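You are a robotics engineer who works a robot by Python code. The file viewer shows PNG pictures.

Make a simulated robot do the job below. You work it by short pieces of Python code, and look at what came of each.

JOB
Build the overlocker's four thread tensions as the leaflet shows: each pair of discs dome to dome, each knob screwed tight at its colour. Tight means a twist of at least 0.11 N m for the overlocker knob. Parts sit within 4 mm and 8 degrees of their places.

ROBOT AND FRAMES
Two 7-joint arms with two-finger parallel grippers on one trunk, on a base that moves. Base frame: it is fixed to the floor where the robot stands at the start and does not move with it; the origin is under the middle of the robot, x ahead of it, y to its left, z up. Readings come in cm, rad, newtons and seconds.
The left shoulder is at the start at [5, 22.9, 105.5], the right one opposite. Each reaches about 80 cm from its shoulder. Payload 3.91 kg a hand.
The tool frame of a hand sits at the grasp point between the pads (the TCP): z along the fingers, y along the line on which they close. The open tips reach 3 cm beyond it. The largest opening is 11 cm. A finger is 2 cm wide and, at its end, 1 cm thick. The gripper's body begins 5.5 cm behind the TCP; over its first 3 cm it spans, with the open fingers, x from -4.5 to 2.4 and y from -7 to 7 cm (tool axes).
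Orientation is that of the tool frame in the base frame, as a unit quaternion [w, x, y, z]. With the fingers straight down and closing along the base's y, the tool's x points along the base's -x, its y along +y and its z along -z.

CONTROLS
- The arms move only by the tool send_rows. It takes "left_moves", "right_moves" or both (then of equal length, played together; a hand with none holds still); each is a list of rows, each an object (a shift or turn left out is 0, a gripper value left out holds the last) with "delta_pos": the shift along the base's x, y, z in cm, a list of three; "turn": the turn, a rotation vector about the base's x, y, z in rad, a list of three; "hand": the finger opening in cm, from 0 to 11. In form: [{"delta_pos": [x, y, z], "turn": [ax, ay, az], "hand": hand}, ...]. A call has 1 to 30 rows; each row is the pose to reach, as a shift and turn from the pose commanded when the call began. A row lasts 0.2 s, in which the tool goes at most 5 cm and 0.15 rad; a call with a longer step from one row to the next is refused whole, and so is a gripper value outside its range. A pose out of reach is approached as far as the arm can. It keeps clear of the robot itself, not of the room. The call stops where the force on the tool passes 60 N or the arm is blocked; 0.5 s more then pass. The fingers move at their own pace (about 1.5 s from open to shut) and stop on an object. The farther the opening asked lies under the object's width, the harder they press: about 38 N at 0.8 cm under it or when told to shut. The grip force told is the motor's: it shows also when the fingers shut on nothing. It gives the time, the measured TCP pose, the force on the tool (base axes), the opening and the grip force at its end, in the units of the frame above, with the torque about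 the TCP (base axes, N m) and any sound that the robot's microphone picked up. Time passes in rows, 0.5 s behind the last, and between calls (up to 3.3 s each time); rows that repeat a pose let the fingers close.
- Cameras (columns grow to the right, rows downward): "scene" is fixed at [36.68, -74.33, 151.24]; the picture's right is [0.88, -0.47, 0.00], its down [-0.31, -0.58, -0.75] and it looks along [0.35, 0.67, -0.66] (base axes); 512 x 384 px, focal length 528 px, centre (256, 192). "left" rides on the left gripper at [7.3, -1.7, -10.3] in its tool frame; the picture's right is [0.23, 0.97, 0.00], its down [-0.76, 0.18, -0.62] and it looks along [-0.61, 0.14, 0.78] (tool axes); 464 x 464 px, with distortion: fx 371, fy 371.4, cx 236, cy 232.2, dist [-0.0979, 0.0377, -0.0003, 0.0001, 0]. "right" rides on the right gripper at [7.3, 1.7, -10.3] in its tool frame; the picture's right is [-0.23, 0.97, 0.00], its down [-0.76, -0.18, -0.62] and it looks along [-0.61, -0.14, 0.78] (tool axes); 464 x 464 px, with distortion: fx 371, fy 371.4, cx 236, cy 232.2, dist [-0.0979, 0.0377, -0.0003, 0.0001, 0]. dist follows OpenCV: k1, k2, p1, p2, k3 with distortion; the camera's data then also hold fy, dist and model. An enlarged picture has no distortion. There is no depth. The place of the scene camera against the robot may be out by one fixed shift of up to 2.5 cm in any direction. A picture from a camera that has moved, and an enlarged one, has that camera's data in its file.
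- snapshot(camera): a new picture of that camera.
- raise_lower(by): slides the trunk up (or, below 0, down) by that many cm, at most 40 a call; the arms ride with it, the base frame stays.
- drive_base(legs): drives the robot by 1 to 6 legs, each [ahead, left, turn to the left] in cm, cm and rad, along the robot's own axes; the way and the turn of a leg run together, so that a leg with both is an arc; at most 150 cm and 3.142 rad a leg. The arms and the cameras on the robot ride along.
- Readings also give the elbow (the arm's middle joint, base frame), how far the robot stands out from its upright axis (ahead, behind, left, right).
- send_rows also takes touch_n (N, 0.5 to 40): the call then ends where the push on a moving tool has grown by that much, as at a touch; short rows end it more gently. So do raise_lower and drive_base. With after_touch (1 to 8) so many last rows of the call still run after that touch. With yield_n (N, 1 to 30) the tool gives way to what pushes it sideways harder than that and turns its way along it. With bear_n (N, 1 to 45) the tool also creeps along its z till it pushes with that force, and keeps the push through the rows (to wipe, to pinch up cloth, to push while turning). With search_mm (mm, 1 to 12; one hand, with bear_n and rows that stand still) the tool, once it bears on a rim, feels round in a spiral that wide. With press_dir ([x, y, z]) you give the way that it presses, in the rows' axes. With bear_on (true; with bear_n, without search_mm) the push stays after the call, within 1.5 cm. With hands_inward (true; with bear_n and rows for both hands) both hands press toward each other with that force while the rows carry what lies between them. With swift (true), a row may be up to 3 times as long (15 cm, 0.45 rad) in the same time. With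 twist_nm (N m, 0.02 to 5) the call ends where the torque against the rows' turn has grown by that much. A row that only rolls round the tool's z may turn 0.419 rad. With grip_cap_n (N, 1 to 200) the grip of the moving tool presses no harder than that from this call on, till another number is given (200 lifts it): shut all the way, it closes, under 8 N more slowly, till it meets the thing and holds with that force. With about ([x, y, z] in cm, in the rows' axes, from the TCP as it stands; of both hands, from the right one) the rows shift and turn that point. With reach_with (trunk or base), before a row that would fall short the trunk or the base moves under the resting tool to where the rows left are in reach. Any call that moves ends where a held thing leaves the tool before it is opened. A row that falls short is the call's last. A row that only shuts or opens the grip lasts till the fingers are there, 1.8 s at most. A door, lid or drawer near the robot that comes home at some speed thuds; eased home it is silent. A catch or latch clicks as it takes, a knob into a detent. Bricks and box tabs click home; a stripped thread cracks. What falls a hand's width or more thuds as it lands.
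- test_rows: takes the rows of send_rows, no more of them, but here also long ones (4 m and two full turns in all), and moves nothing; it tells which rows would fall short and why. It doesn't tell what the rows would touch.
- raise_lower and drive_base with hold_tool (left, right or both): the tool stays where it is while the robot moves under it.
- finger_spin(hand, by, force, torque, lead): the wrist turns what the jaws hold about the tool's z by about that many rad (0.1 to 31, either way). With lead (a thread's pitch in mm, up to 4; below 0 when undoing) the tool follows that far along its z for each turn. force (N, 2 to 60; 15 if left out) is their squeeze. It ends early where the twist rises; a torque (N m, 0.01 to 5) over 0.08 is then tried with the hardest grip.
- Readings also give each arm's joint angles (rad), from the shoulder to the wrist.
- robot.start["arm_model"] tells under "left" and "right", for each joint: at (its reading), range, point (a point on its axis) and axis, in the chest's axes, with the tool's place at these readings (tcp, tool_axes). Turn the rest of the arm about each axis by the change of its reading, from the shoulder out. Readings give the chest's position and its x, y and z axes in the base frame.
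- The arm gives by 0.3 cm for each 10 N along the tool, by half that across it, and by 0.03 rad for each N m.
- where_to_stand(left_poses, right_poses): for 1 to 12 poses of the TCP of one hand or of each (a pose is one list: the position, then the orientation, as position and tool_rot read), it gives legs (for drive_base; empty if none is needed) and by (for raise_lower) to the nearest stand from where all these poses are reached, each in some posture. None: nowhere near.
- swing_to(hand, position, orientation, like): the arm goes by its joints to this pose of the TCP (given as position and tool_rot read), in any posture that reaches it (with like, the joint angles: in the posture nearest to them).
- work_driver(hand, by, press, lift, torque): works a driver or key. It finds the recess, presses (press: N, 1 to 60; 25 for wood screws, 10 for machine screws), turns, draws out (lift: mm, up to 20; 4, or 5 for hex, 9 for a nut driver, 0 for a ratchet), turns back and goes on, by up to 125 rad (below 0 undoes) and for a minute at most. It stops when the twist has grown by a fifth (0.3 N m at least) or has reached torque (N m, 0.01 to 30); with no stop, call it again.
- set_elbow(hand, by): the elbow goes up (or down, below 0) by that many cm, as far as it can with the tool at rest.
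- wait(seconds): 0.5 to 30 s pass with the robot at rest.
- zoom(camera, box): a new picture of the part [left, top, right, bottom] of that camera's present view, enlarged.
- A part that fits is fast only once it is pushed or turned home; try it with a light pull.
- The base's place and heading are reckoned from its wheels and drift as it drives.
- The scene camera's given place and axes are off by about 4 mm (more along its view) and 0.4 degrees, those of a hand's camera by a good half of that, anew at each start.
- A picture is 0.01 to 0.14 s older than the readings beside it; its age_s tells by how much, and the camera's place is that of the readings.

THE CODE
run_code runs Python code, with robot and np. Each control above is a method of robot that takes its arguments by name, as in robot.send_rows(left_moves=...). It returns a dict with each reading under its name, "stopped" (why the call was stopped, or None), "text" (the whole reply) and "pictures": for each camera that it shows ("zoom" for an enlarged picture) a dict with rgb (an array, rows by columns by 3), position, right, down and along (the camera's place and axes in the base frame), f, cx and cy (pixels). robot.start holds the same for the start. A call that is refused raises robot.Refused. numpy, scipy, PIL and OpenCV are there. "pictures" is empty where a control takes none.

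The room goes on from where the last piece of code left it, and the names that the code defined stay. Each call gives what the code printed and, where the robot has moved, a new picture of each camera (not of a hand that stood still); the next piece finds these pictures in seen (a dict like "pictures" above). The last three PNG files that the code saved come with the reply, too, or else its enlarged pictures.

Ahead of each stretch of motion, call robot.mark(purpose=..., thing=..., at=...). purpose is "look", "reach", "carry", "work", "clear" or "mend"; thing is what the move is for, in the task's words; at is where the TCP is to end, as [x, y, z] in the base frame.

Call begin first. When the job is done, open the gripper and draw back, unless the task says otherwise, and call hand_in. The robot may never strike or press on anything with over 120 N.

Request:
begin()

```text
The code runs in /workdir/runs/start0.
t: 0.0
left_position: [53.11, 24.52, 98.75]
left_tool_rot: [-0.001, -0.001, 1.0, 0.001]
left_contact_force: [0.4, 0.2, 0.4]
left_wrist_torque: [0.01, 0.02, 0.01]
left_gripper_width: 11.01
left_finger_force: 0.0
left_joint angles: [1.525, 0.651, -1.087, 1.377, 1.438, -2.011, 0.688]
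left_elbow: [30.8, 40.29, 105.31]
right_position: [37.06, -18.83, 104.98]
right_tool_rot: [0.0, -0.001, 1.0, 0.0]
right_contact_force: [-0.1, -0.6, 0.0]
right_wrist_torque: [0.02, 0.0, -0.01]
right_gripper_width: 10.97
right_finger_force: 0.2
right_joint angles: [1.761, 0.805, -1.164, 1.962, -1.211, 2.011, -1.874]
right_elbow: [27.45, -44.12, 110.52]
trunk travel left (down, up): [-27.5, 22.8]
robot x, y, heading: [0.1, -0.19, -0.005]
stands out: [57.9, 29.5, 47.6, 50.8]
chest position: [0.03, 0.02, 105.34]
chest axes: [[1.0, 0.0, 0.0], [0.0, 1.0, 0.0], [0.0, 0.0, 1.0]]
at 0 s; pictures: scene, right, left
```

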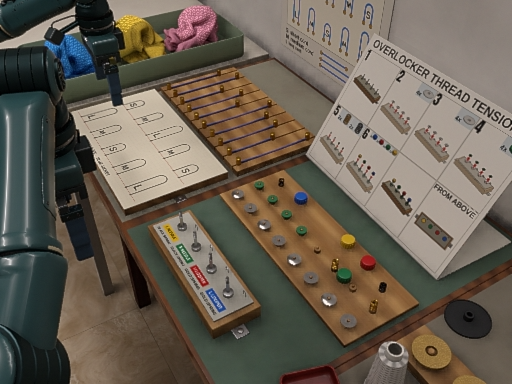

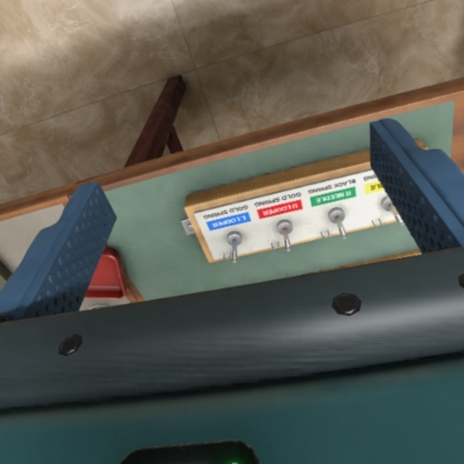

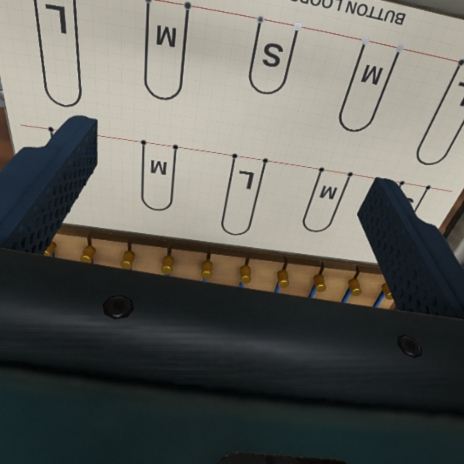

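```python
from PIL import Image
import json
print(robot.start.keys())
def Z(cam, box, name):
    r = robot.zoom(camera=cam, box=box)
    p = r['pictures']['zoom']
    Image.fromarray(p['rgb']).save(name)
    print(name, p['rgb'].shape, {k:(v if k!='rgb' else None) for k,v in p.items()})
    return p
z1=Z('scene',[300,30,512,290],'leaf.png')
z2=Z('scene',[215,160,425,350],'board.png')
z3=Z('scene',[140,195,280,345],'block.png')
print(robot.start['arm_model'])
for k,p in robot.start['pictures'].items(): print(k,{a:b for a,b in p.items() if a!='rgb'})
```

```text
dict_keys(['stopped', 'text', 't', 'left_position', 'left_tool_rot', 'left_contact_force', 'left_wrist_torque', 'left_gripper_width', 'left_finger_force', 'left_joint angles', 'left_elbow', 'right_position', 'right_tool_rot', 'right_contact_force', 'right_wrist_torque', 'right_gripper_width', 'right_finger_force', 'right_joint angles', 'right_elbow', 'trunk travel left (down, up)', 'robot x, y, heading', 'stands out', 'chest position', 'chest axes', 'pictures', 'arm_model'])
leaf.png (384, 512, 3) {'position': array([ 36.68, -74.33, 151.24]), 'right': array([ 0.8843, -0.4669,  0.    ]), 'down': array([-0.3068, -0.581 , -0.7539]), 'along': array([ 0.352 ,  0.6667, -0.657 ]), 'f': 779.1, 'cx': 133.9, 'cy': 239.3, 'age_s': 0.072, 'rgb': None}
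board.png (384, 512, 3) {'position': array([ 36.68, -74.33, 151.24]), 'right': array([ 0.8843, -0.4669,  0.    ]), 'down': array([-0.3068, -0.581 , -0.7539]), 'along': array([ 0.352 ,  0.6667, -0.657 ]), 'f': 1066.1, 'cx': 126.7, 'cy': 64.7, 'age_s': 0.072, 'rgb': None}
block.png (384, 512, 3) {'position': array([ 36.68, -74.33, 151.24]), 'right': array([ 0.8843, -0.4669,  0.    ]), 'down': array([-0.3068, -0.581 , -0.7539]), 'along': array([ 0.352 ,  0.6667, -0.657 ]), 'f': 1350.4, 'cx': 373.8, 'cy': -7.7, 'age_s': 0.072, 'rgb': None}
{'left': {'at': [1.52629, 0.65101, -1.08751, 1.37619, 1.43833, -2.0101, 0.68714], 'range': [[-1.15192, 2.96706], [-0.40143, 2.56563], [-2.56563, 2.56563], [0.03491, 2.51327], [-2.86234, 2.86234], [-2.00713, 2.00713], [-3.00197, 3.00197]], 'point': [[5.0, 16.46, 0.0], [5.0, 22.9, 0.0], [12.39, 28.54, -0.33], [30.75, 40.27, -0.22], [38.81, 36.23, 3.62], [53.09, 24.52, 12.29], [53.09, 24.52, 6.79]], 'axis': [[0.0, -1.0, 0.0], [0.0446, 0.0, 0.999], [-0.7947, -0.6059, 0.0355], [0.2418, -0.3696, -0.8972], [-0.6999, 0.574, -0.4251], [-0.6343, -0.7731, 0.0003], [0.0003, 0.0001, 1.0]], 'slides': [False, False, False, False, False, False, False], 'tcp': [53.08, 24.51, -6.71], 'tool_axes': [[-1.0, -0.0001, 0.0003], [-0.0001, 1.0, -0.0001], [-0.0003, -0.0001, -1.0]]}, 'right': {'at': [1.76191, 0.80372, -1.16396, 1.96158, -1.21196, 2.00992, -1.87501], 'range': [[-1.15192, 2.96706], [-0.40143, 2.56563], [-2.56563, 2.56563], [0.03491, 2.51327], [-2.86234, 2.86234], [-2.00713, 2.00713], [-3.00197, 3.00197]], 'point': [[5.0, -16.46, 0.0], [5.0, -22.9, 0.0], [11.34, -29.6, 1.23], [27.27, -43.94, 5.11], [31.57, -36.5, 9.83], [37.1, -18.88, 18.5], [37.1, -18.88, 13.0]], 'axis': [[0.0, -1.0, 0.0], [0.1899, 0.0, -0.9818], [0.6814, -0.7199, 0.1318], [-0.4542, -0.2746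, 0.8475], [0.2711, 0.8636, 0.4251], [-0.9541, 0.2994, 0.0002], [-0.0002, 0.0, -1.0]], 'slides': [False, False, False, False, False, False, False], 'tcp': [37.1, -18.88, -0.5], 'tool_axes': [[-1.0, -0.0001, 0.0002], [-0.0001, 1.0, 0.0], [-0.0002, 0.0, -1.0]]}}
scene {'position': array([ 36.68, -74.33, 151.24]), 'right': array([ 0.8843, -0.4669,  0.    ]), 'down': array([-0.3068, -0.581 , -0.7539]), 'along': array([ 0.352 ,  0.6667, -0.657 ]), 'f': 527.5, 'cx': 256.0, 'cy': 192.0, 'age_s': 0.072}
right {'position': array([ 29.94, -17.17, 115.23]), 'right': array([ 2.279e-01,  9.737e-01, -1.000e-04]), 'down': array([ 0.7619, -0.1783,  0.6227]), 'along': array([ 0.6063, -0.142 , -0.7825]), 'f': 371.0, 'cx': 236.0, 'cy': 232.2, 'fy': 371.4, 'dist': array([-0.0979,  0.0377, -0.0003,  0.0001,  0.    ]), 'model': 'radial', 'age_s': 0.033}
left {'position': array([ 45.77,  22.78, 108.93]), 'right': array([-2.260e-01,  9.741e-01,  6.000e-04]), 'down': array([0.7631, 0.1767, 0.6216]), 'along': array([ 0.6055,  0.1409, -0.7833]), 'f': 371.0, 'cx': 236.0, 'cy': 232.2, 'fy': 371.4, 'dist': array([-0.0979,  0.0377, -0.0003,  0.0001,  0.    ]), 'model': 'radial', 'age_s': 0.042}
at 0 s; pictures: leaf.png, board.png, block.png
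```

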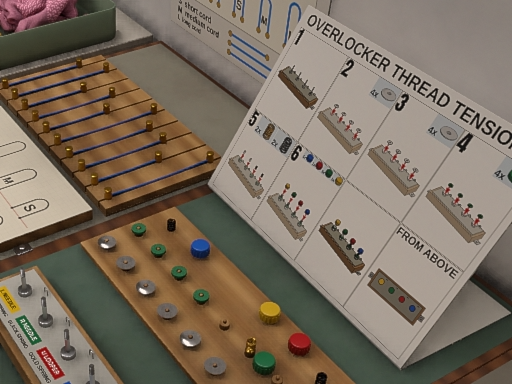

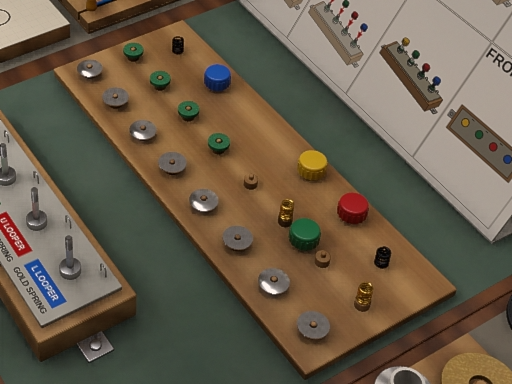

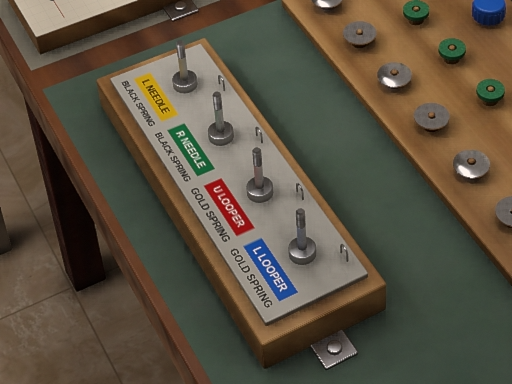

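```python
z=Z('scene',[345,50,430,135],'l1.png')
z=Z('scene',[405,75,512,185],'l2.png')
z=Z('scene',[310,95,405,200],'l3.png')
```

```text
l1.png (384, 512, 3) {'position': array([ 36.68, -74.33, 151.24]), 'right': array([ 0.8843, -0.4669,  0.    ]), 'down': array([-0.3068, -0.581 , -0.7539]), 'along': array([ 0.352 ,  0.6667, -0.657 ]), 'f': 2383.1, 'cx': -338.1, 'cy': 641.5, 'age_s': 0.072, 'rgb': None}
l2.png (384, 512, 3) {'position': array([ 36.68, -74.33, 151.24]), 'right': array([ 0.8843, -0.4669,  0.    ]), 'down': array([-0.3068, -0.581 , -0.7539]), 'along': array([ 0.352 ,  0.6667, -0.657 ]), 'f': 1841.5, 'cx': -381.7, 'cy': 408.4, 'age_s': 0.072, 'rgb': None}
l3.png (384, 512, 3) {'position': array([ 36.68, -74.33, 151.24]), 'right': array([ 0.8843, -0.4669,  0.    ]), 'down': array([-0.3068, -0.581 , -0.7539]), 'along': array([ 0.352 ,  0.6667, -0.657 ]), 'f': 1929.2, 'cx': -115.2, 'cy': 354.7, 'age_s': 0.072, 'rgb': None}
at 0 s; pictures: l1.png, l2.png, l3.png
```

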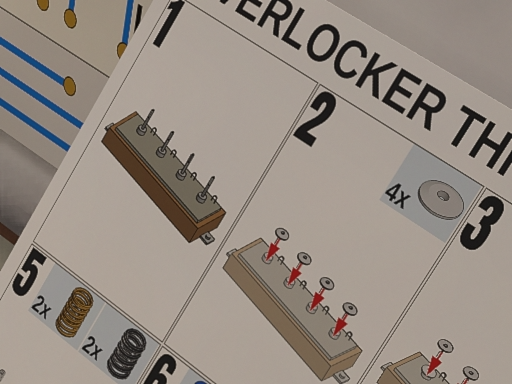

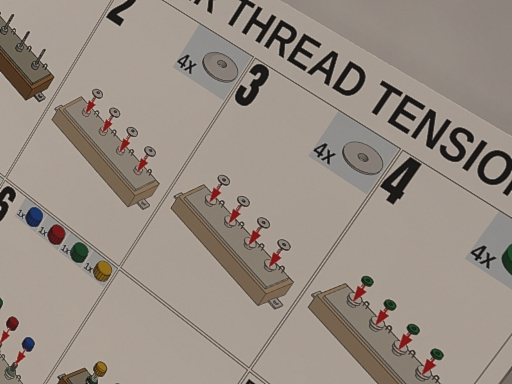

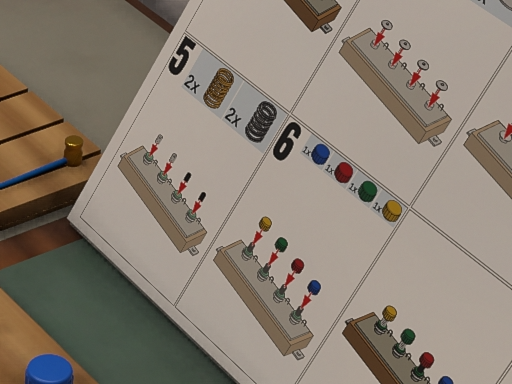

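```python
z=Z('scene',[380,80,450,140],'l1.png')
z=Z('scene',[450,105,512,190],'l2.png')
z=Z('scene',[315,125,380,195],'l3.png')
```

```text
l1.png (384, 512, 3) {'position': array([ 36.68, -74.33, 151.24]), 'right': array([ 0.8843, -0.4669,  0.    ]), 'down': array([-0.3068, -0.581 , -0.7539]), 'along': array([ 0.352 ,  0.6667, -0.657 ]), 'f': 3376.1, 'cx': -761.6, 'cy': 716.8, 'age_s': 0.072, 'rgb': None}
l2.png (384, 512, 3) {'position': array([ 36.68, -74.33, 151.24]), 'right': array([ 0.8843, -0.4669,  0.    ]), 'down': array([-0.3068, -0.581 , -0.7539]), 'along': array([ 0.352 ,  0.6667, -0.657 ]), 'f': 2383.1, 'cx': -644.5, 'cy': 393.0, 'age_s': 0.072, 'rgb': None}
l3.png (384, 512, 3) {'position': array([ 36.68, -74.33, 151.24]), 'right': array([ 0.8843, -0.4669,  0.    ]), 'down': array([-0.3068, -0.581 , -0.7539]), 'along': array([ 0.352 ,  0.6667, -0.657 ]), 'f': 2893.8, 'cx': -245.9, 'cy': 367.5, 'age_s': 0.072, 'rgb': None}
at 0 s; pictures: l1.png, l2.png, l3.png
```

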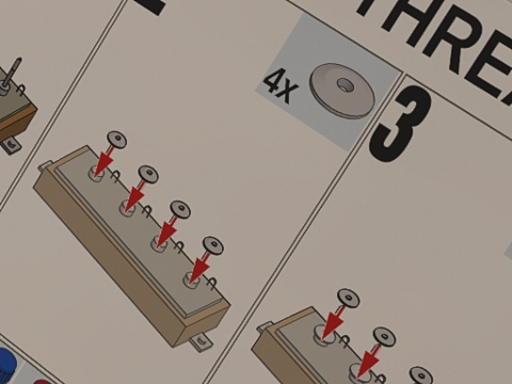

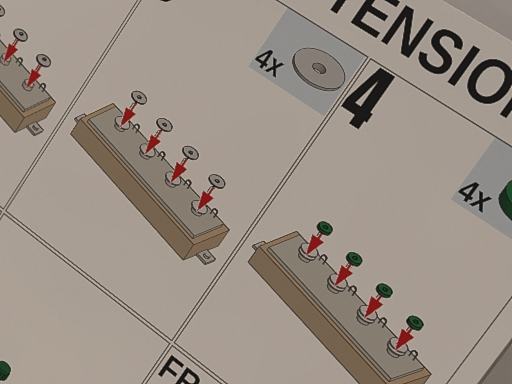

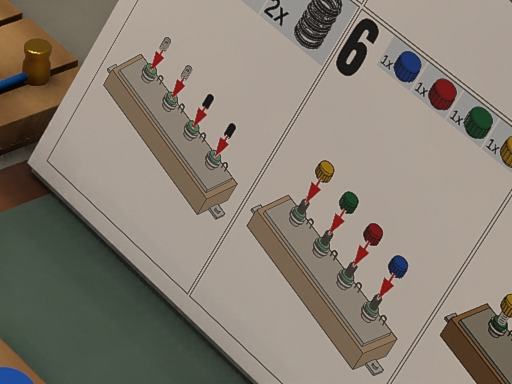

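```python
zb1=Z('scene',[225,170,315,240],'b1.png')
zb2=Z('scene',[265,220,355,290],'b2.png')
zb3=Z('scene',[305,255,405,335],'b3.png')
```

```text
b1.png (384, 512, 3) {'position': array([ 36.68, -74.33, 151.24]), 'right': array([ 0.8843, -0.4669,  0.    ]), 'down': array([-0.3068, -0.581 , -0.7539]), 'along': array([ 0.352 ,  0.6667, -0.657 ]), 'f': 2893.8, 'cx': 179.2, 'cy': 120.7, 'age_s': 0.072, 'rgb': None}
b2.png (384, 512, 3) {'position': array([ 36.68, -74.33, 151.24]), 'right': array([ 0.8843, -0.4669,  0.    ]), 'down': array([-0.3068, -0.581 , -0.7539]), 'along': array([ 0.352 ,  0.6667, -0.657 ]), 'f': 2893.8, 'cx': -40.2, 'cy': -153.6, 'age_s': 0.072, 'rgb': None}
b3.png (384, 512, 3) {'position': array([ 36.68, -74.33, 151.24]), 'right': array([ 0.8843, -0.4669,  0.    ]), 'down': array([-0.3068, -0.581 , -0.7539]), 'along': array([ 0.352 ,  0.6667, -0.657 ]), 'f': 2532.1, 'cx': -219.2, 'cy': -302.4, 'age_s': 0.072, 'rgb': None}
at 0 s; pictures: b1.png, b2.png, b3.png
```

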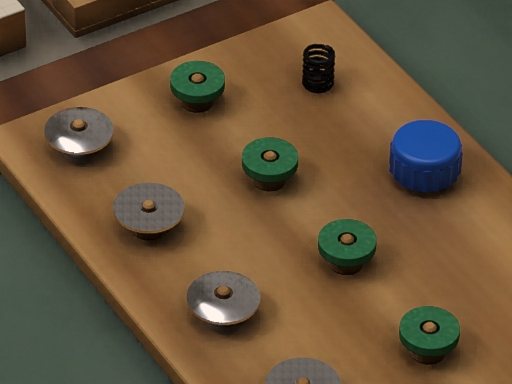

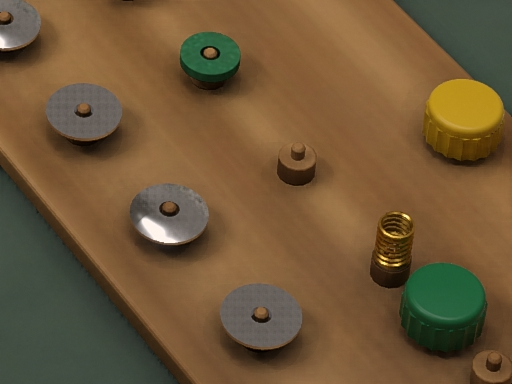

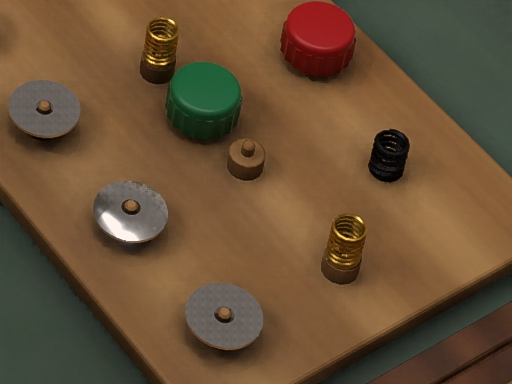

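```python
z=Z('scene',[318,128,354,162],'l1.png')
z=Z('scene',[375,170,420,220],'l2.png')
z=Z('scene',[405,200,460,255],'l3.png')
```

```text
l1.png (384, 512, 3) {'position': array([ 36.68, -74.33, 151.24]), 'right': array([ 0.8843, -0.4669,  0.    ]), 'down': array([-0.3068, -0.581 , -0.7539]), 'along': array([ 0.352 ,  0.6667, -0.657 ]), 'f': 5957.8, 'cx': -647.5, 'cy': 722.8, 'age_s': 0.072, 'rgb': None}
l2.png (384, 512, 3) {'position': array([ 36.68, -74.33, 151.24]), 'right': array([ 0.8843, -0.4669,  0.    ]), 'down': array([-0.3068, -0.581 , -0.7539]), 'along': array([ 0.352 ,  0.6667, -0.657 ]), 'f': 4051.3, 'cx': -830.7, 'cy': 169.0, 'age_s': 0.072, 'rgb': None}
l3.png (384, 512, 3) {'position': array([ 36.68, -74.33, 151.24]), 'right': array([ 0.8843, -0.4669,  0.    ]), 'down': array([-0.3068, -0.581 , -0.7539]), 'along': array([ 0.352 ,  0.6667, -0.657 ]), 'f': 3683.0, 'cx': -976.3, 'cy': -55.9, 'age_s': 0.072, 'rgb': None}
at 0 s; pictures: l1.png, l2.png, l3.png
```

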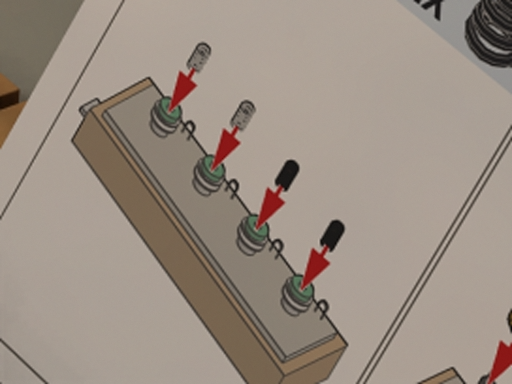

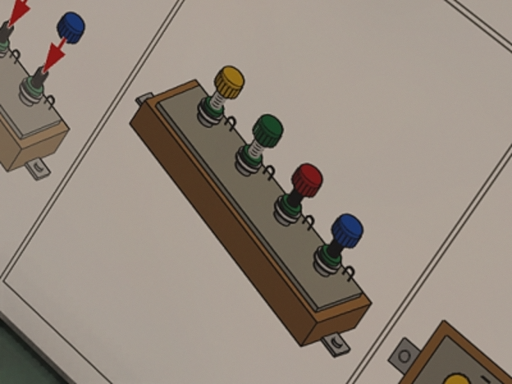

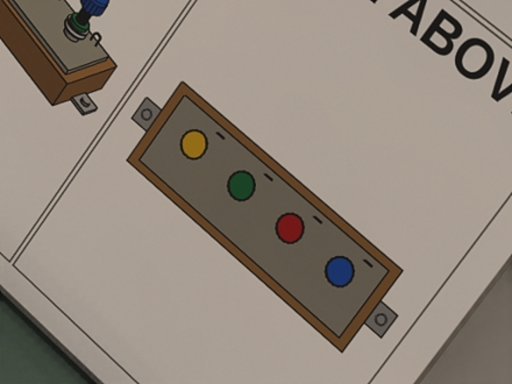

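```python
z=Z('scene',[330,105,370,140],'l1.png')
z=Z('scene',[155,205,215,275],'l2.png')
z=Z('scene',[180,250,250,325],'l3.png')
```

```text
l1.png (384, 512, 3) {'position': array([ 36.68, -74.33, 151.24]), 'right': array([ 0.8843, -0.4669,  0.    ]), 'down': array([-0.3068, -0.581 , -0.7539]), 'along': array([ 0.352 ,  0.6667, -0.657 ]), 'f': 5787.6, 'cx': -775.3, 'cy': 954.5, 'age_s': 0.072, 'rgb': None}
l2.png (384, 512, 3) {'position': array([ 36.68, -74.33, 151.24]), 'right': array([ 0.8843, -0.4669,  0.    ]), 'down': array([-0.3068, -0.581 , -0.7539]), 'along': array([ 0.352 ,  0.6667, -0.657 ]), 'f': 2893.8, 'cx': 645.5, 'cy': -71.3, 'age_s': 0.072, 'rgb': None}
l3.png (384, 512, 3) {'position': array([ 36.68, -74.33, 151.24]), 'right': array([ 0.8843, -0.4669,  0.    ]), 'down': array([-0.3068, -0.581 , -0.7539]), 'along': array([ 0.352 ,  0.6667, -0.657 ]), 'f': 2700.9, 'cx': 465.9, 'cy': -297.0, 'age_s': 0.072, 'rgb': None}
at 0 s; pictures: l1.png, l2.png, l3.png
```

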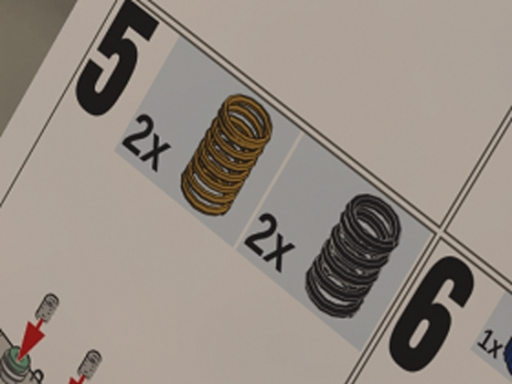

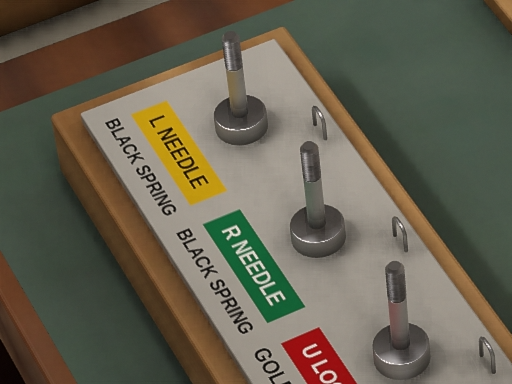

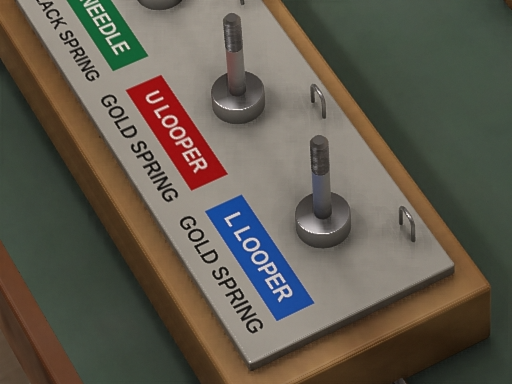

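```python
zr1=Z('right',[205,195,315,275],'r1.png')
zr2=Z('right',[305,175,415,255],'r2.png')
zr0=Z('right',[160,130,440,300],'r3.png')
```

```text
r1.png (464, 464, 3) {'position': array([ 29.94, -17.17, 115.23]), 'right': array([ 2.279e-01,  9.737e-01, -1.000e-04]), 'down': array([ 0.7619, -0.1783,  0.6227]), 'along': array([ 0.6063, -0.142 , -0.7825]), 'f': 1556.6, 'cx': 130.4, 'cy': 220.1, 'age_s': 0.033, 'rgb': None}
r2.png (464, 464, 3) {'position': array([ 29.94, -17.17, 115.23]), 'right': array([ 2.279e-01,  9.737e-01, -1.000e-04]), 'down': array([ 0.7619, -0.1783,  0.6227]), 'along': array([ 0.6063, -0.142 , -0.7825]), 'f': 1510.1, 'cx': -282.0, 'cy': 303.4, 'age_s': 0.033, 'rgb': None}
r3.png (464, 464, 3) {'position': array([ 29.94, -17.17, 115.23]), 'right': array([ 2.279e-01,  9.737e-01, -1.000e-04]), 'down': array([ 0.7619, -0.1783,  0.6227]), 'along': array([ 0.6063, -0.142 , -0.7825]), 'f': 598.0, 'cx': 123.8, 'cy': 260.7, 'age_s': 0.033, 'rgb': None}
at 0 s; pictures: r1.png, r2.png, r3.png
```

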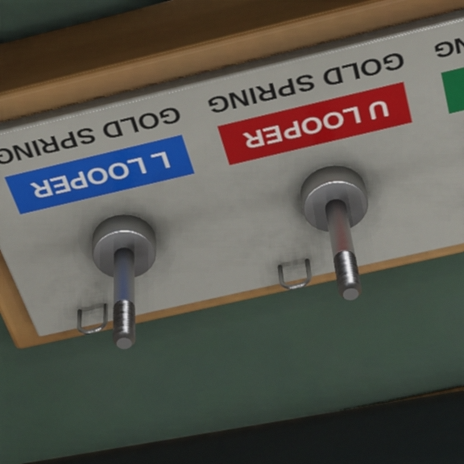

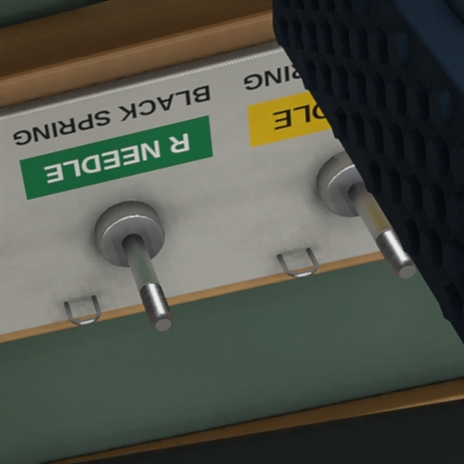

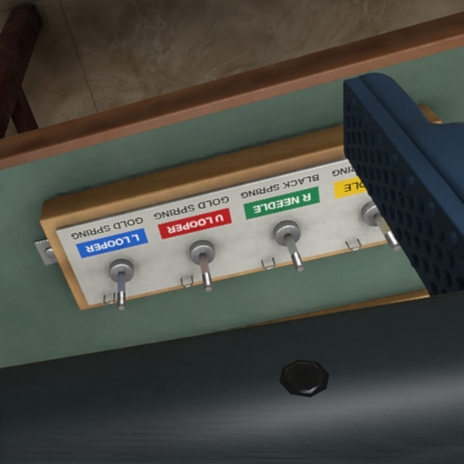

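```python
np.set_printoptions(precision=3, suppress=True, linewidth=160)
def ray(p,u,v):
    d=p['along']+p['right']*(u-p['cx'])/p['f']+p['down']*(v-p['cy'])/p['f']
    return np.array(p['position'],float), d/np.linalg.norm(d)
def proj(p,X):
    d=np.array(X,float)-p['position']
    z=d@p['along']
    return np.array([p['cx']+p['f']*(d@p['right'])/z, p['cy']+p['f']*(d@p['down'])/z])
def tri(rays):
    A=np.zeros((3,3));b=np.zeros(3)
    for o,d in rays:
        M=np.eye(3)-np.outer(d,d);A+=M;b+=M@o
    X=np.linalg.solve(A,b)
    return X,[np.linalg.norm(np.cross(X-o,d)) for o,d in rays]
def onz(p,u,v,z):
    o,d=ray(p,u,v); return o+d*(z-o[2])/d[2]
sc=robot.start['pictures']['scene']
def zs(f,cx,cy): 
    q={k:v for k,v in sc.items() if k!='rgb'}; q.update(f=f,cx=cx,cy=cy); return q
sA=zs(2893.8,645.5,-71.3); sB=zs(2700.9,465.9,-297.0)
tips={'blue':(ray(sB,319,140),ray(zr1,124,342)),'red':(ray(sB,232,18),ray(zr1,351,294)),
'green':(ray(sA,309,146),ray(zr2,163,324)),'yellow':(ray(sA,231,36),ray(zr2,407,271))}
for k,r in tips.items(): print(k,tri(r))
bases={'blue':(ray(sB,322,213),ray(zr1,124,254)),'red':(ray(sB,237,92),ray(zr1,336,206)),
'green':(ray(sA,317,224),ray(zr2,132,241))}
for k,r in bases.items(): print(k,tri(r))
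```

```text
blue (array([ 57.996, -23.678,  84.821]), [np.float64(0.40508233119064385), np.float64(0.4050823311906512)])
red (array([ 57.788, -17.519,  84.646]), [np.float64(0.3647976860012358), np.float64(0.3647976860012623)])
green (array([ 57.558, -11.299,  84.441]), [np.float64(0.3523284326994915), np.float64(0.35232843269950426)])
yellow (array([57.382, -4.991, 84.176]), [np.float64(0.3192401858570758), np.float64(0.31924018585708835)])
blue (array([ 57.941, -23.677,  81.209]), [np.float64(0.4115400048818062), np.float64(0.4115400048818132)])
red (array([ 57.721, -17.527,  80.988]), [np.float64(0.37221671319803656), np.float64(0.37221671319804234)])
green (array([ 57.499, -11.334,  80.821]), [np.float64(0.37603078049514094), np.float64(0.37603078049514693)])
at 0 s; pictures: none, as the robot has not moved
```

```python
za=Z('scene',[60,0,180,120],'a.png')
zb=Z('scene',[0,100,200,384],'b.png')
zc=Z('scene',[60,80,240,220],'c.png')
for s in (1,-1):
    for x in (1,-1):
        for yy in (5.5,6.5):
            print('L',s,x,yy,proj(za,[53.11+x,24.52+s*yy,95.75]))
for s in (1,-1):
    print('R',proj(sc,[37.06,-18.83+s*5.5,101.98]))
```

```text
a.png (384, 512, 3) {'position': array([ 36.68, -74.33, 151.24]), 'right': array([ 0.884, -0.467,  0.   ]), 'down': array([-0.307, -0.581, -0.754]), 'along': array([ 0.352,  0.667, -0.657]), 'f': 1688.1, 'cx': 691.2, 'cy': 614.4, 'age_s': 0.072, 'rgb': None}
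b.png (384, 512, 3) {'position': array([ 36.68, -74.33, 151.24]), 'right': array([ 0.884, -0.467,  0.   ]), 'down': array([-0.307, -0.581, -0.754]), 'along': array([ 0.352,  0.667, -0.657]), 'f': 713.3, 'cx': 346.1, 'cy': 124.4, 'age_s': 0.072, 'rgb': None}
c.png (384, 512, 3) {'position': array([ 36.68, -74.33, 151.24]), 'right': array([ 0.884, -0.467,  0.   ]), 'down': array([-0.307, -0.581, -0.754]), 'along': array([ 0.352,  0.667, -0.657]), 'f': 1446.9, 'cx': 546.7, 'cy': 307.2, 'age_s': 0.072, 'rgb': None}
L 1 1 5.5 [189.903 251.067]
L 1 1 6.5 [185.88  244.521]
L 1 -1 5.5 [159.95  258.065]
L 1 -1 6.5 [156.08  251.437]
L -1 1 5.5 [237.539 328.565]
L -1 1 6.5 [242.202 336.152]
L -1 -1 5.5 [205.798 336.58 ]
L -1 -1 6.5 [210.289 344.27 ]
R [ 53.087 203.388]
R [ 71.635 255.866]
at 0 s; pictures: a.png, b.png, c.png
```

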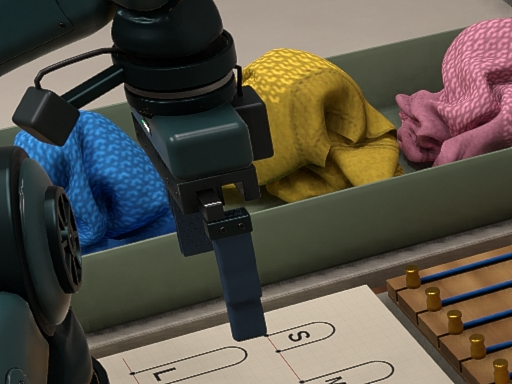

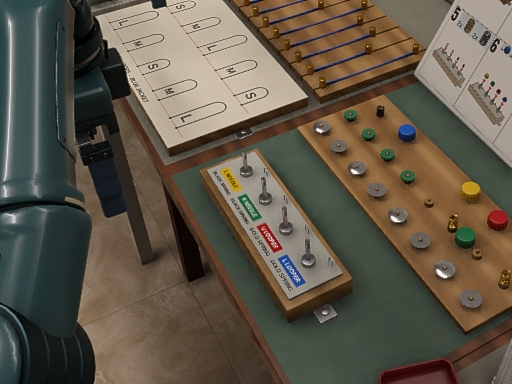

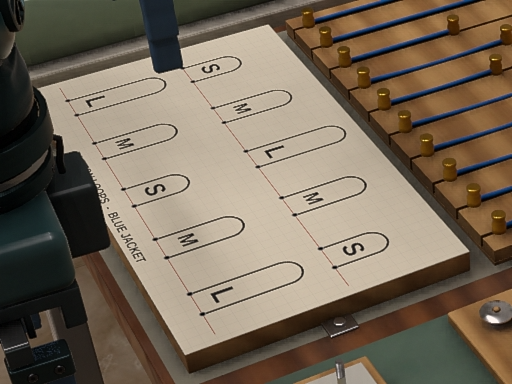

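```python
from scipy.optimize import least_squares
from scipy.spatial.transform import Rotation as Rot
def adj(p,t,w):
    R=Rot.from_rotvec(w).as_matrix()
    q={k:v for k,v in p.items() if k!='rgb'}
    q['position']=np.array(p['position'])+t
    for k in ('right','down','along'): q[k]=R@np.array(p[k])
    return q
so=[(sB,319,140),(sB,232,18),(sA,309,146),(sA,231,36)]
ro=[(zr1,124,342),(zr1,351,294),(zr2,163,324),(zr2,407,271)]
sob=[(sB,322,213),(sB,237,92),(sA,317,224)]
rob=[(zr1,124,254),(zr1,336,206),(zr2,132,241)]
def res(x):
    t=x[:3];w=x[3:6];t2=x[6:9];w2=x[9:12];zt,zb_=x[12:14];P=x[14:].reshape(4,2)
    r=[]
    for i in range(4):
        X=[*P[i],zt]
        r+=list((proj(adj(so[i][0],t,w),X)-so[i][1:])/2)+list((proj(adj(ro[i][0],t2,w2),X)-ro[i][1:])/2)
    for i in range(3):
        X=[*P[i],zb_]
        r+=list((proj(adj(sob[i][0],t,w),X)-sob[i][1:])/3)+list((proj(adj(rob[i][0],t2,w2),X)-rob[i][1:])/3)
    r+=list((proj(adj(za,t,w),[52.11,24.52-6.5,95.75])-[234,341])/3)
    r+=list((proj(adj(za,t,w),[54.11,24.52-6.5,95.75])-[267,335])/3)
    r+=list((proj(adj(zb,t,w),[37.06+1,-18.83+5.5,101.98])-[126,211])/4)
    r+=list(t/1.5)+list(w/0.005)+list(t2/0.15)+list(w2/0.003)
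    return np.array(r)
x0=np.r_[np.zeros(12),84.5,81,58,-23.7,57.8,-17.5,57.6,-11.3,57.4,-5]
s=least_squares(res,x0);print(s.x,s.fun)
St,Sw=s.x[:3],s.x[3:6]
def S(p): return adj(p,St,Sw)
```

```text
[ -1.435   5.539  -0.214  -0.017   0.013  -0.014   0.314   0.217   0.273   0.005  -0.006  -0.001  88.217  84.857  55.227 -22.797  54.975 -17.282  54.702
 -11.77   54.44   -6.26 ] [  0.198   0.485   0.17   -0.151   0.007   0.502   0.115  -0.127  -0.368   0.766   0.264   0.629  -1.15    0.495   0.112   1.191   0.623  -0.607  -0.013
  -0.744   0.543  -0.81   -0.129  -0.36    0.095  -0.26    0.035  -0.203   1.906   2.058   1.81    1.035  -5.935 -14.848  -0.957   3.693  -0.143  -3.451
   2.682  -2.879   2.091   1.448   1.819   1.626  -1.867  -0.204]
at 0 s; pictures: none, as the robot has not moved
```

```python
def res(x):
    t=x[:3];w=x[3:6];t2=x[6:9];w2=x[9:12];zt,zb_=x[12:14];P=x[14:].reshape(4,2)
    r=[]
    for i in range(4):
        X=[*P[i],zt]
        r+=list((proj(adj(so[i][0],t,w),X)-so[i][1:])/2)+list((proj(adj(ro[i][0],t2,w2),X)-ro[i][1:])/2)
    for i in range(3):
        X=[*P[i],zb_]
        r+=list((proj(adj(sob[i][0],t,w),X)-sob[i][1:])/3)+list((proj(adj(rob[i][0],t2,w2),X)-rob[i][1:])/3)
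    r+=list((proj(adj(za,t,w),[52.11,24.52-6.5,95.75])-[234,341])/3)
    r+=list((proj(adj(za,t,w),[54.11,24.52-6.5,95.75])-[267,335])/3)
    r+=list((proj(adj(zb,t,w),[37.06+1,-18.83-6.5,101.98])-[126,211])/4)
    r+=list(t/1.5)+list(w/0.005)+list(t2/0.15)+list(w2/0.003)
    return np.array(r)
s=least_squares(res,x0);print(s.x,s.fun)
St,Sw=s.x[:3],s.x[3:6]
# block corner heights
print('clip', tri([ray(S(z3),334,347),ray(zr0,50,254)]))
sb1=zs(2893.8,179.2,120.7); sb2=zs(2893.8,-40.2,-153.6); sb3=zs(2532.1,-219.2,-302.4)
parts={'d0':(sb1,78,124),'d1':(sb1,149,204),'d2':(sb1,223,291),'d3':(sb2,84,108),'d4':(sb2,169,207),'d5':(sb2,261,313),'d6':(sb3,131,205),'d7':(sb3,224,312),
'w0':(sb1,197,77),'w1':(sb1,269,155),'w2':(sb1,347,238),'w3':(sb1,429,327),'p0':(sb2,298,147),'p1':(sb3,248,144)}
for k,(p,u,v) in parts.items(): print(k,onz(S(p),u,v,79.0))
for k,(p,u,v) in {'kb':(sb1,426,144),'ky':(sb2,464,104),'kg':(sb2,444,290),'kr':(sb3,319,25),'sb0':(sb1,319,52),'sb1':(sb3,391,141),'sg0':(sb2,396,222),'sg1':(sb3,348,226)}.items(): print(k,onz(S(p),u,v,79.5))
print('table edge', onz(S(sc),128,232,76.5), onz(S(sc),212,384,76.5))
print('leaflet', onz(S(sc),306,158,76.5), onz(S(sc),439,278,76.5))
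```

```text
[ -1.221   0.143   0.145  -0.     -0.      0.003   0.001   0.006   0.01    0.001   0.     -0.001  85.586  81.981  56.813 -23.621  56.497 -17.653  56.156
 -11.695  55.829  -5.744] [-0.089  0.102 -0.011  0.059 -0.046 -0.086 -0.172 -0.236 -0.044  0.181  0.022  0.146 -0.287  0.165  0.05   0.311  0.271 -0.059  0.106 -0.216  0.333 -0.486
 -0.051 -0.058  0.108  0.029  0.148 -0.171  0.206  0.284 -0.251 -0.39  -0.13   0.052 -0.814  0.095  0.096 -0.004 -0.036  0.502  0.009  0.042  0.064  0.246
  0.012 -0.179]
clip (array([ 56.262, -29.224,  78.682]), [np.float64(0.04256083599445116), np.float64(0.04256083599443848)])
d0 [70.575  0.986 79.   ]
d1 [70.914 -4.254 79.   ]
d2 [71.159 -9.546 79.   ]
d3 [ 71.482 -14.787  79.   ]
d4 [ 71.746 -20.061  79.   ]
d5 [ 72.037 -25.336  79.   ]
d6 [ 72.345 -30.585  79.   ]
d7 [ 72.638 -35.828  79.   ]
w0 [75.881  1.329 79.   ]
w1 [76.148 -3.936 79.   ]
w2 [76.459 -9.221 79.   ]
w3 [ 76.721 -14.504  79.   ]
p0 [ 77.027 -19.762  79.   ]
p1 [ 77.617 -30.265  79.   ]
kb [81.376 -6.613 79.5  ]
ky [ 82.872 -21.089  79.5  ]
kg [ 77.503 -27.601  79.5  ]
kr [ 83.025 -27.156  79.5  ]
sb0 [80.507 -0.066 79.5  ]
sb1 [ 81.963 -32.847  79.5  ]
sg0 [ 77.774 -24.471  79.5  ]
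sg1 [ 78.286 -35.16   79.5  ]
table edge [47.249  3.009 76.5  ] [ 48.765 -34.423  76.5  ]
leaflet [91.351  7.182 76.5  ] [ 93.833 -34.67   76.5  ]
at 0 s; pictures: none, as the robot has not moved
```

```python
zl=Z('scene',[80,180,220,384],'a.png')
zl2=Z('right',[100,50,260,190],'b.png')
q=[0,0,1,0]
poses=[[56.8,-23.6,90]+q,[55.8,-5.7,90]+q,[55.8,-5.7,84]+q,[79.6,-1.5,83]+q,[82,-28,83]+q,[81,-33.6,83]+q,[82,-22,88]+q,[70,-0.5,83]+q,[72,-36.5,83]+q]
r=robot.where_to_stand(right_poses=poses);print(r['text'] if isinstance(r,dict) else r)
print('leg1',onz(S(sc),140,306,0),onz(S(sc),150,302,0),'leg2',onz(S(sc),108,295,0))
rp=robot.start['pictures']['right']
print('leg r',onz(rp,178,78,0))
```

```text
a.png (384, 512, 3) {'position': array([ 36.68, -74.33, 151.24]), 'right': array([ 0.884, -0.467,  0.   ]), 'down': array([-0.307, -0.581, -0.754]), 'along': array([ 0.352,  0.667, -0.657]), 'f': 993.0, 'cx': 455.5, 'cy': 22.6, 'age_s': 0.072, 'rgb': None}
b.png (464, 464, 3) {'position': array([ 29.94, -17.17, 115.23]), 'right': array([ 0.228,  0.974, -0.   ]), 'down': array([ 0.762, -0.178,  0.623]), 'along': array([ 0.606, -0.142, -0.782]), 'f': 1042.1, 'cx': 394.9, 'cy': 555.4, 'age_s': 0.033, 'rgb': None}
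legs: [[30.0, 7.5, 0.0]]
by: 0.0
leg1 [52.033 44.72   0.   ] [55.701 44.738  0.   ] leg2 [43.443 54.633  0.   ]
leg r [ 58.048 -41.528   0.   ]
at 0 s; pictures: scene, a.png, b.png
```

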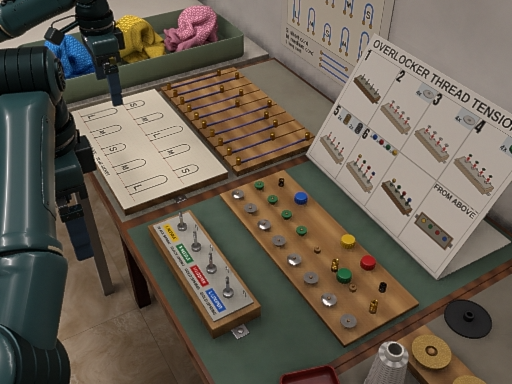

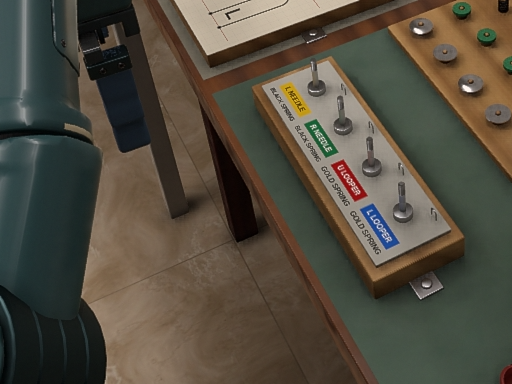

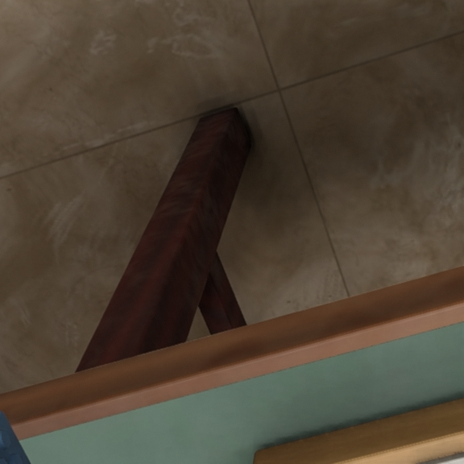

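```python
cur=np.array([37.06,-18.83,104.98])
for bx,by in [(21,6),(24,6),(27,6)]:
    print('==',bx,by)
    for P in [[56.8,-23.6,92],[55.8,-5.7,92],[55.8,-5.7,84],[79.6,-1.5,83],[82,-28,83],[81,-33.6,83],[82,-22,92],[72,-36.5,83]]:
        d=np.array(P)-[bx,by,0]-cur
        r=robot.test_rows(right_moves=[{'delta_pos':list(map(float,d))}])
        print(P,r['text'][:260].replace('\n',' | '))
```

```text
== 21 6
[56.8, -23.6, 92] every row is in reach
[55.8, -5.7, 92] every row is in reach
[55.8, -5.7, 84] every row is in reach
[79.6, -1.5, 83] every row is in reach
[82, -28, 83] every row is in reach
[81, -33.6, 83] every row is in reach
[82, -22, 92] every row is in reach
[72, -36.5, 83] every row is in reach
== 24 6
[56.8, -23.6, 92] every row is in reach
[55.8, -5.7, 92] every row is in reach
[55.8, -5.7, 84] every row is in reach
[79.6, -1.5, 83] every row is in reach
[82, -28, 83] every row is in reach
[81, -33.6, 83] every row is in reach
[82, -22, 92] every row is in reach
[72, -36.5, 83] every row is in reach
== 27 6
[56.8, -23.6, 92] every row is in reach
[55.8, -5.7, 92] every row is in reach
[55.8, -5.7, 84] every row is in reach
[79.6, -1.5, 83] every row is in reach
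[82, -28, 83] every row is in reach
[81, -33.6, 83] every row is in reach
[82, -22, 92] every row is in reach
[72, -36.5, 83] every row is in reach
at 0 s; pictures: scene
```

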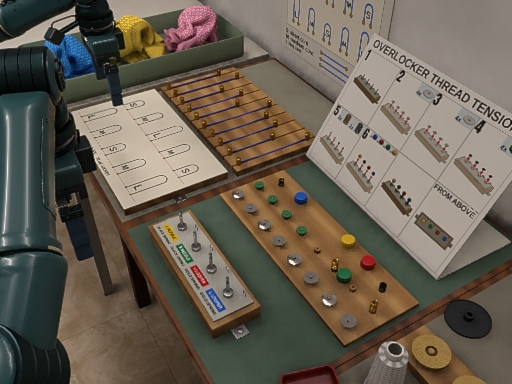

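```python
def Zq(cam,box):
    return robot.zoom(camera=cam,box=box)['pictures']['zoom']
ref={}
for i,b in enumerate([[225,170,310,234],[255,210,340,274],[300,228,385,292],[310,272,395,336],[160,205,245,269],[180,255,265,319]]):
    ref[i]=Zq('scene',b)
fin11=[Zq('right',[40,150,160,270]),Zq('right',[340,90,460,210])]
robot.mark(purpose='reach',thing='the table with the tension block and its parts',at=[61,-12.8,105])
r=robot.drive_base(legs=[[24,6,0]])
print(r['text'])
last=r
```

```text
t: 2.1
left_position: [77.47, 30.81, 98.76]
left_tool_rot: [0.0, -0.004, 1.0, 0.0]
left_contact_force: [0.1, -0.2, -0.5]
left_wrist_torque: [0.01, -0.03, 0.03]
left_gripper_width: 11.01
left_finger_force: 0.0
left_joint angles: [1.527, 0.651, -1.087, 1.377, 1.438, -2.011, 0.688]
left_elbow: [54.98, 46.62, 105.54]
right_position: [61.8, -12.58, 105.01]
right_tool_rot: [0.001, -0.004, 1.0, 0.0]
right_contact_force: [-0.1, -0.7, 0.0]
right_wrist_torque: [0.01, 0.03, 0.04]
right_gripper_width: 10.97
right_finger_force: 0.0
right_joint angles: [1.763, 0.803, -1.164, 1.962, -1.211, 2.011, -1.874]
right_elbow: [51.83, -37.94, 110.52]
trunk travel left (down, up): [-27.5, 22.8]
robot x, y, heading: [24.57, 6.0, 0.008]
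stands out: [57.9, 29.5, 47.6, 50.7]
chest position: [24.38, 6.11, 105.46]
chest axes: [[1.0, 0.0064, -0.0002], [-0.0064, 1.0, -0.0001], [0.0002, 0.0001, 1.0]]
at 2 s; pictures: scene, right, left, 060_zoom.png, 061_zoom.png, 062_zoom.png
```

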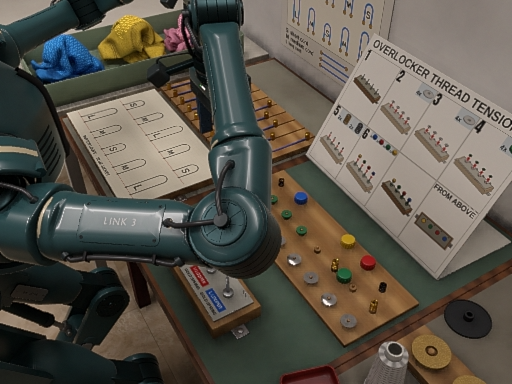

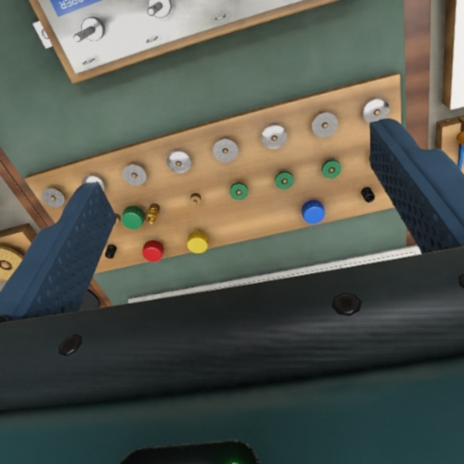

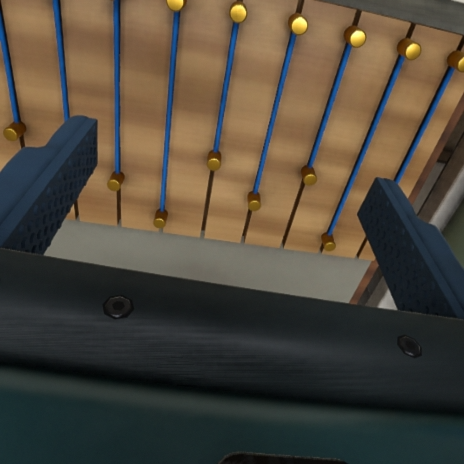

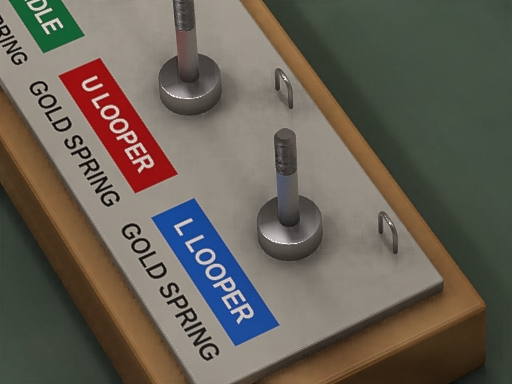

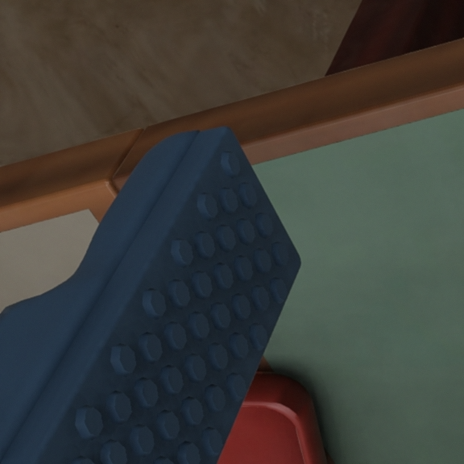

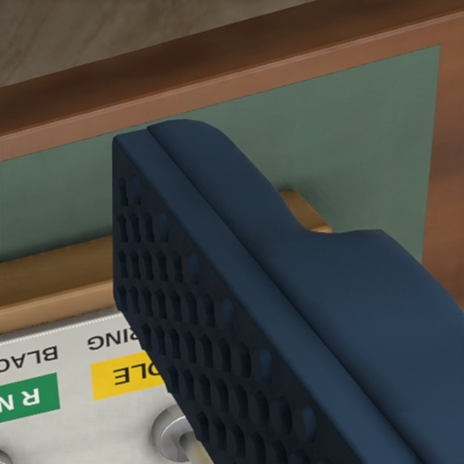

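```python
v1={}
v1['a']=Z('right',[255,85,405,235],'a.png')
v1['b']=Z('right',[100,125,250,275],'b.png')
v1['c']=Z('right',[60,0,180,120],'c.png')
v1['d']=Zq('right',[20,150,140,270])
print({k:v for k,v in seen['right'].items() if k!='rgb'})
```

```text
a.png (464, 464, 3) {'position': array([ 54.45, -10.91, 115.17]), 'right': array([ 0.222,  0.975, -0.001]), 'down': array([ 0.763, -0.173,  0.623]), 'along': array([ 0.608, -0.139, -0.782]), 'f': 1107.1, 'cx': -56.9, 'cy': 454.2, 'age_s': 0.053, 'rgb': None}
b.png (464, 464, 3) {'position': array([ 54.45, -10.91, 115.17]), 'right': array([ 0.222,  0.975, -0.001]), 'down': array([ 0.763, -0.173,  0.623]), 'along': array([ 0.608, -0.139, -0.782]), 'f': 1125.4, 'cx': 421.0, 'cy': 331.8, 'age_s': 0.053, 'rgb': None}
c.png (464, 464, 3) {'position': array([ 54.45, -10.91, 115.17]), 'right': array([ 0.222,  0.975, -0.001]), 'down': array([ 0.763, -0.173,  0.623]), 'along': array([ 0.608, -0.139, -0.782]), 'f': 1319.0, 'cx': 661.6, 'cy': 866.7, 'age_s': 0.053, 'rgb': None}
{'position': array([ 54.45, -10.91, 115.17]), 'right': array([ 0.222,  0.975, -0.001]), 'down': array([ 0.763, -0.173,  0.623]), 'along': array([ 0.608, -0.139, -0.782]), 'f': 371.0, 'cx': 236.0, 'cy': 232.2, 'fy': 371.4, 'dist': array([-0.098,  0.038, -0.   ,  0.   ,  0.   ]), 'model': 'radial', 'age_s': 0.053}
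at 2 s; pictures: a.png, b.png, c.png
```

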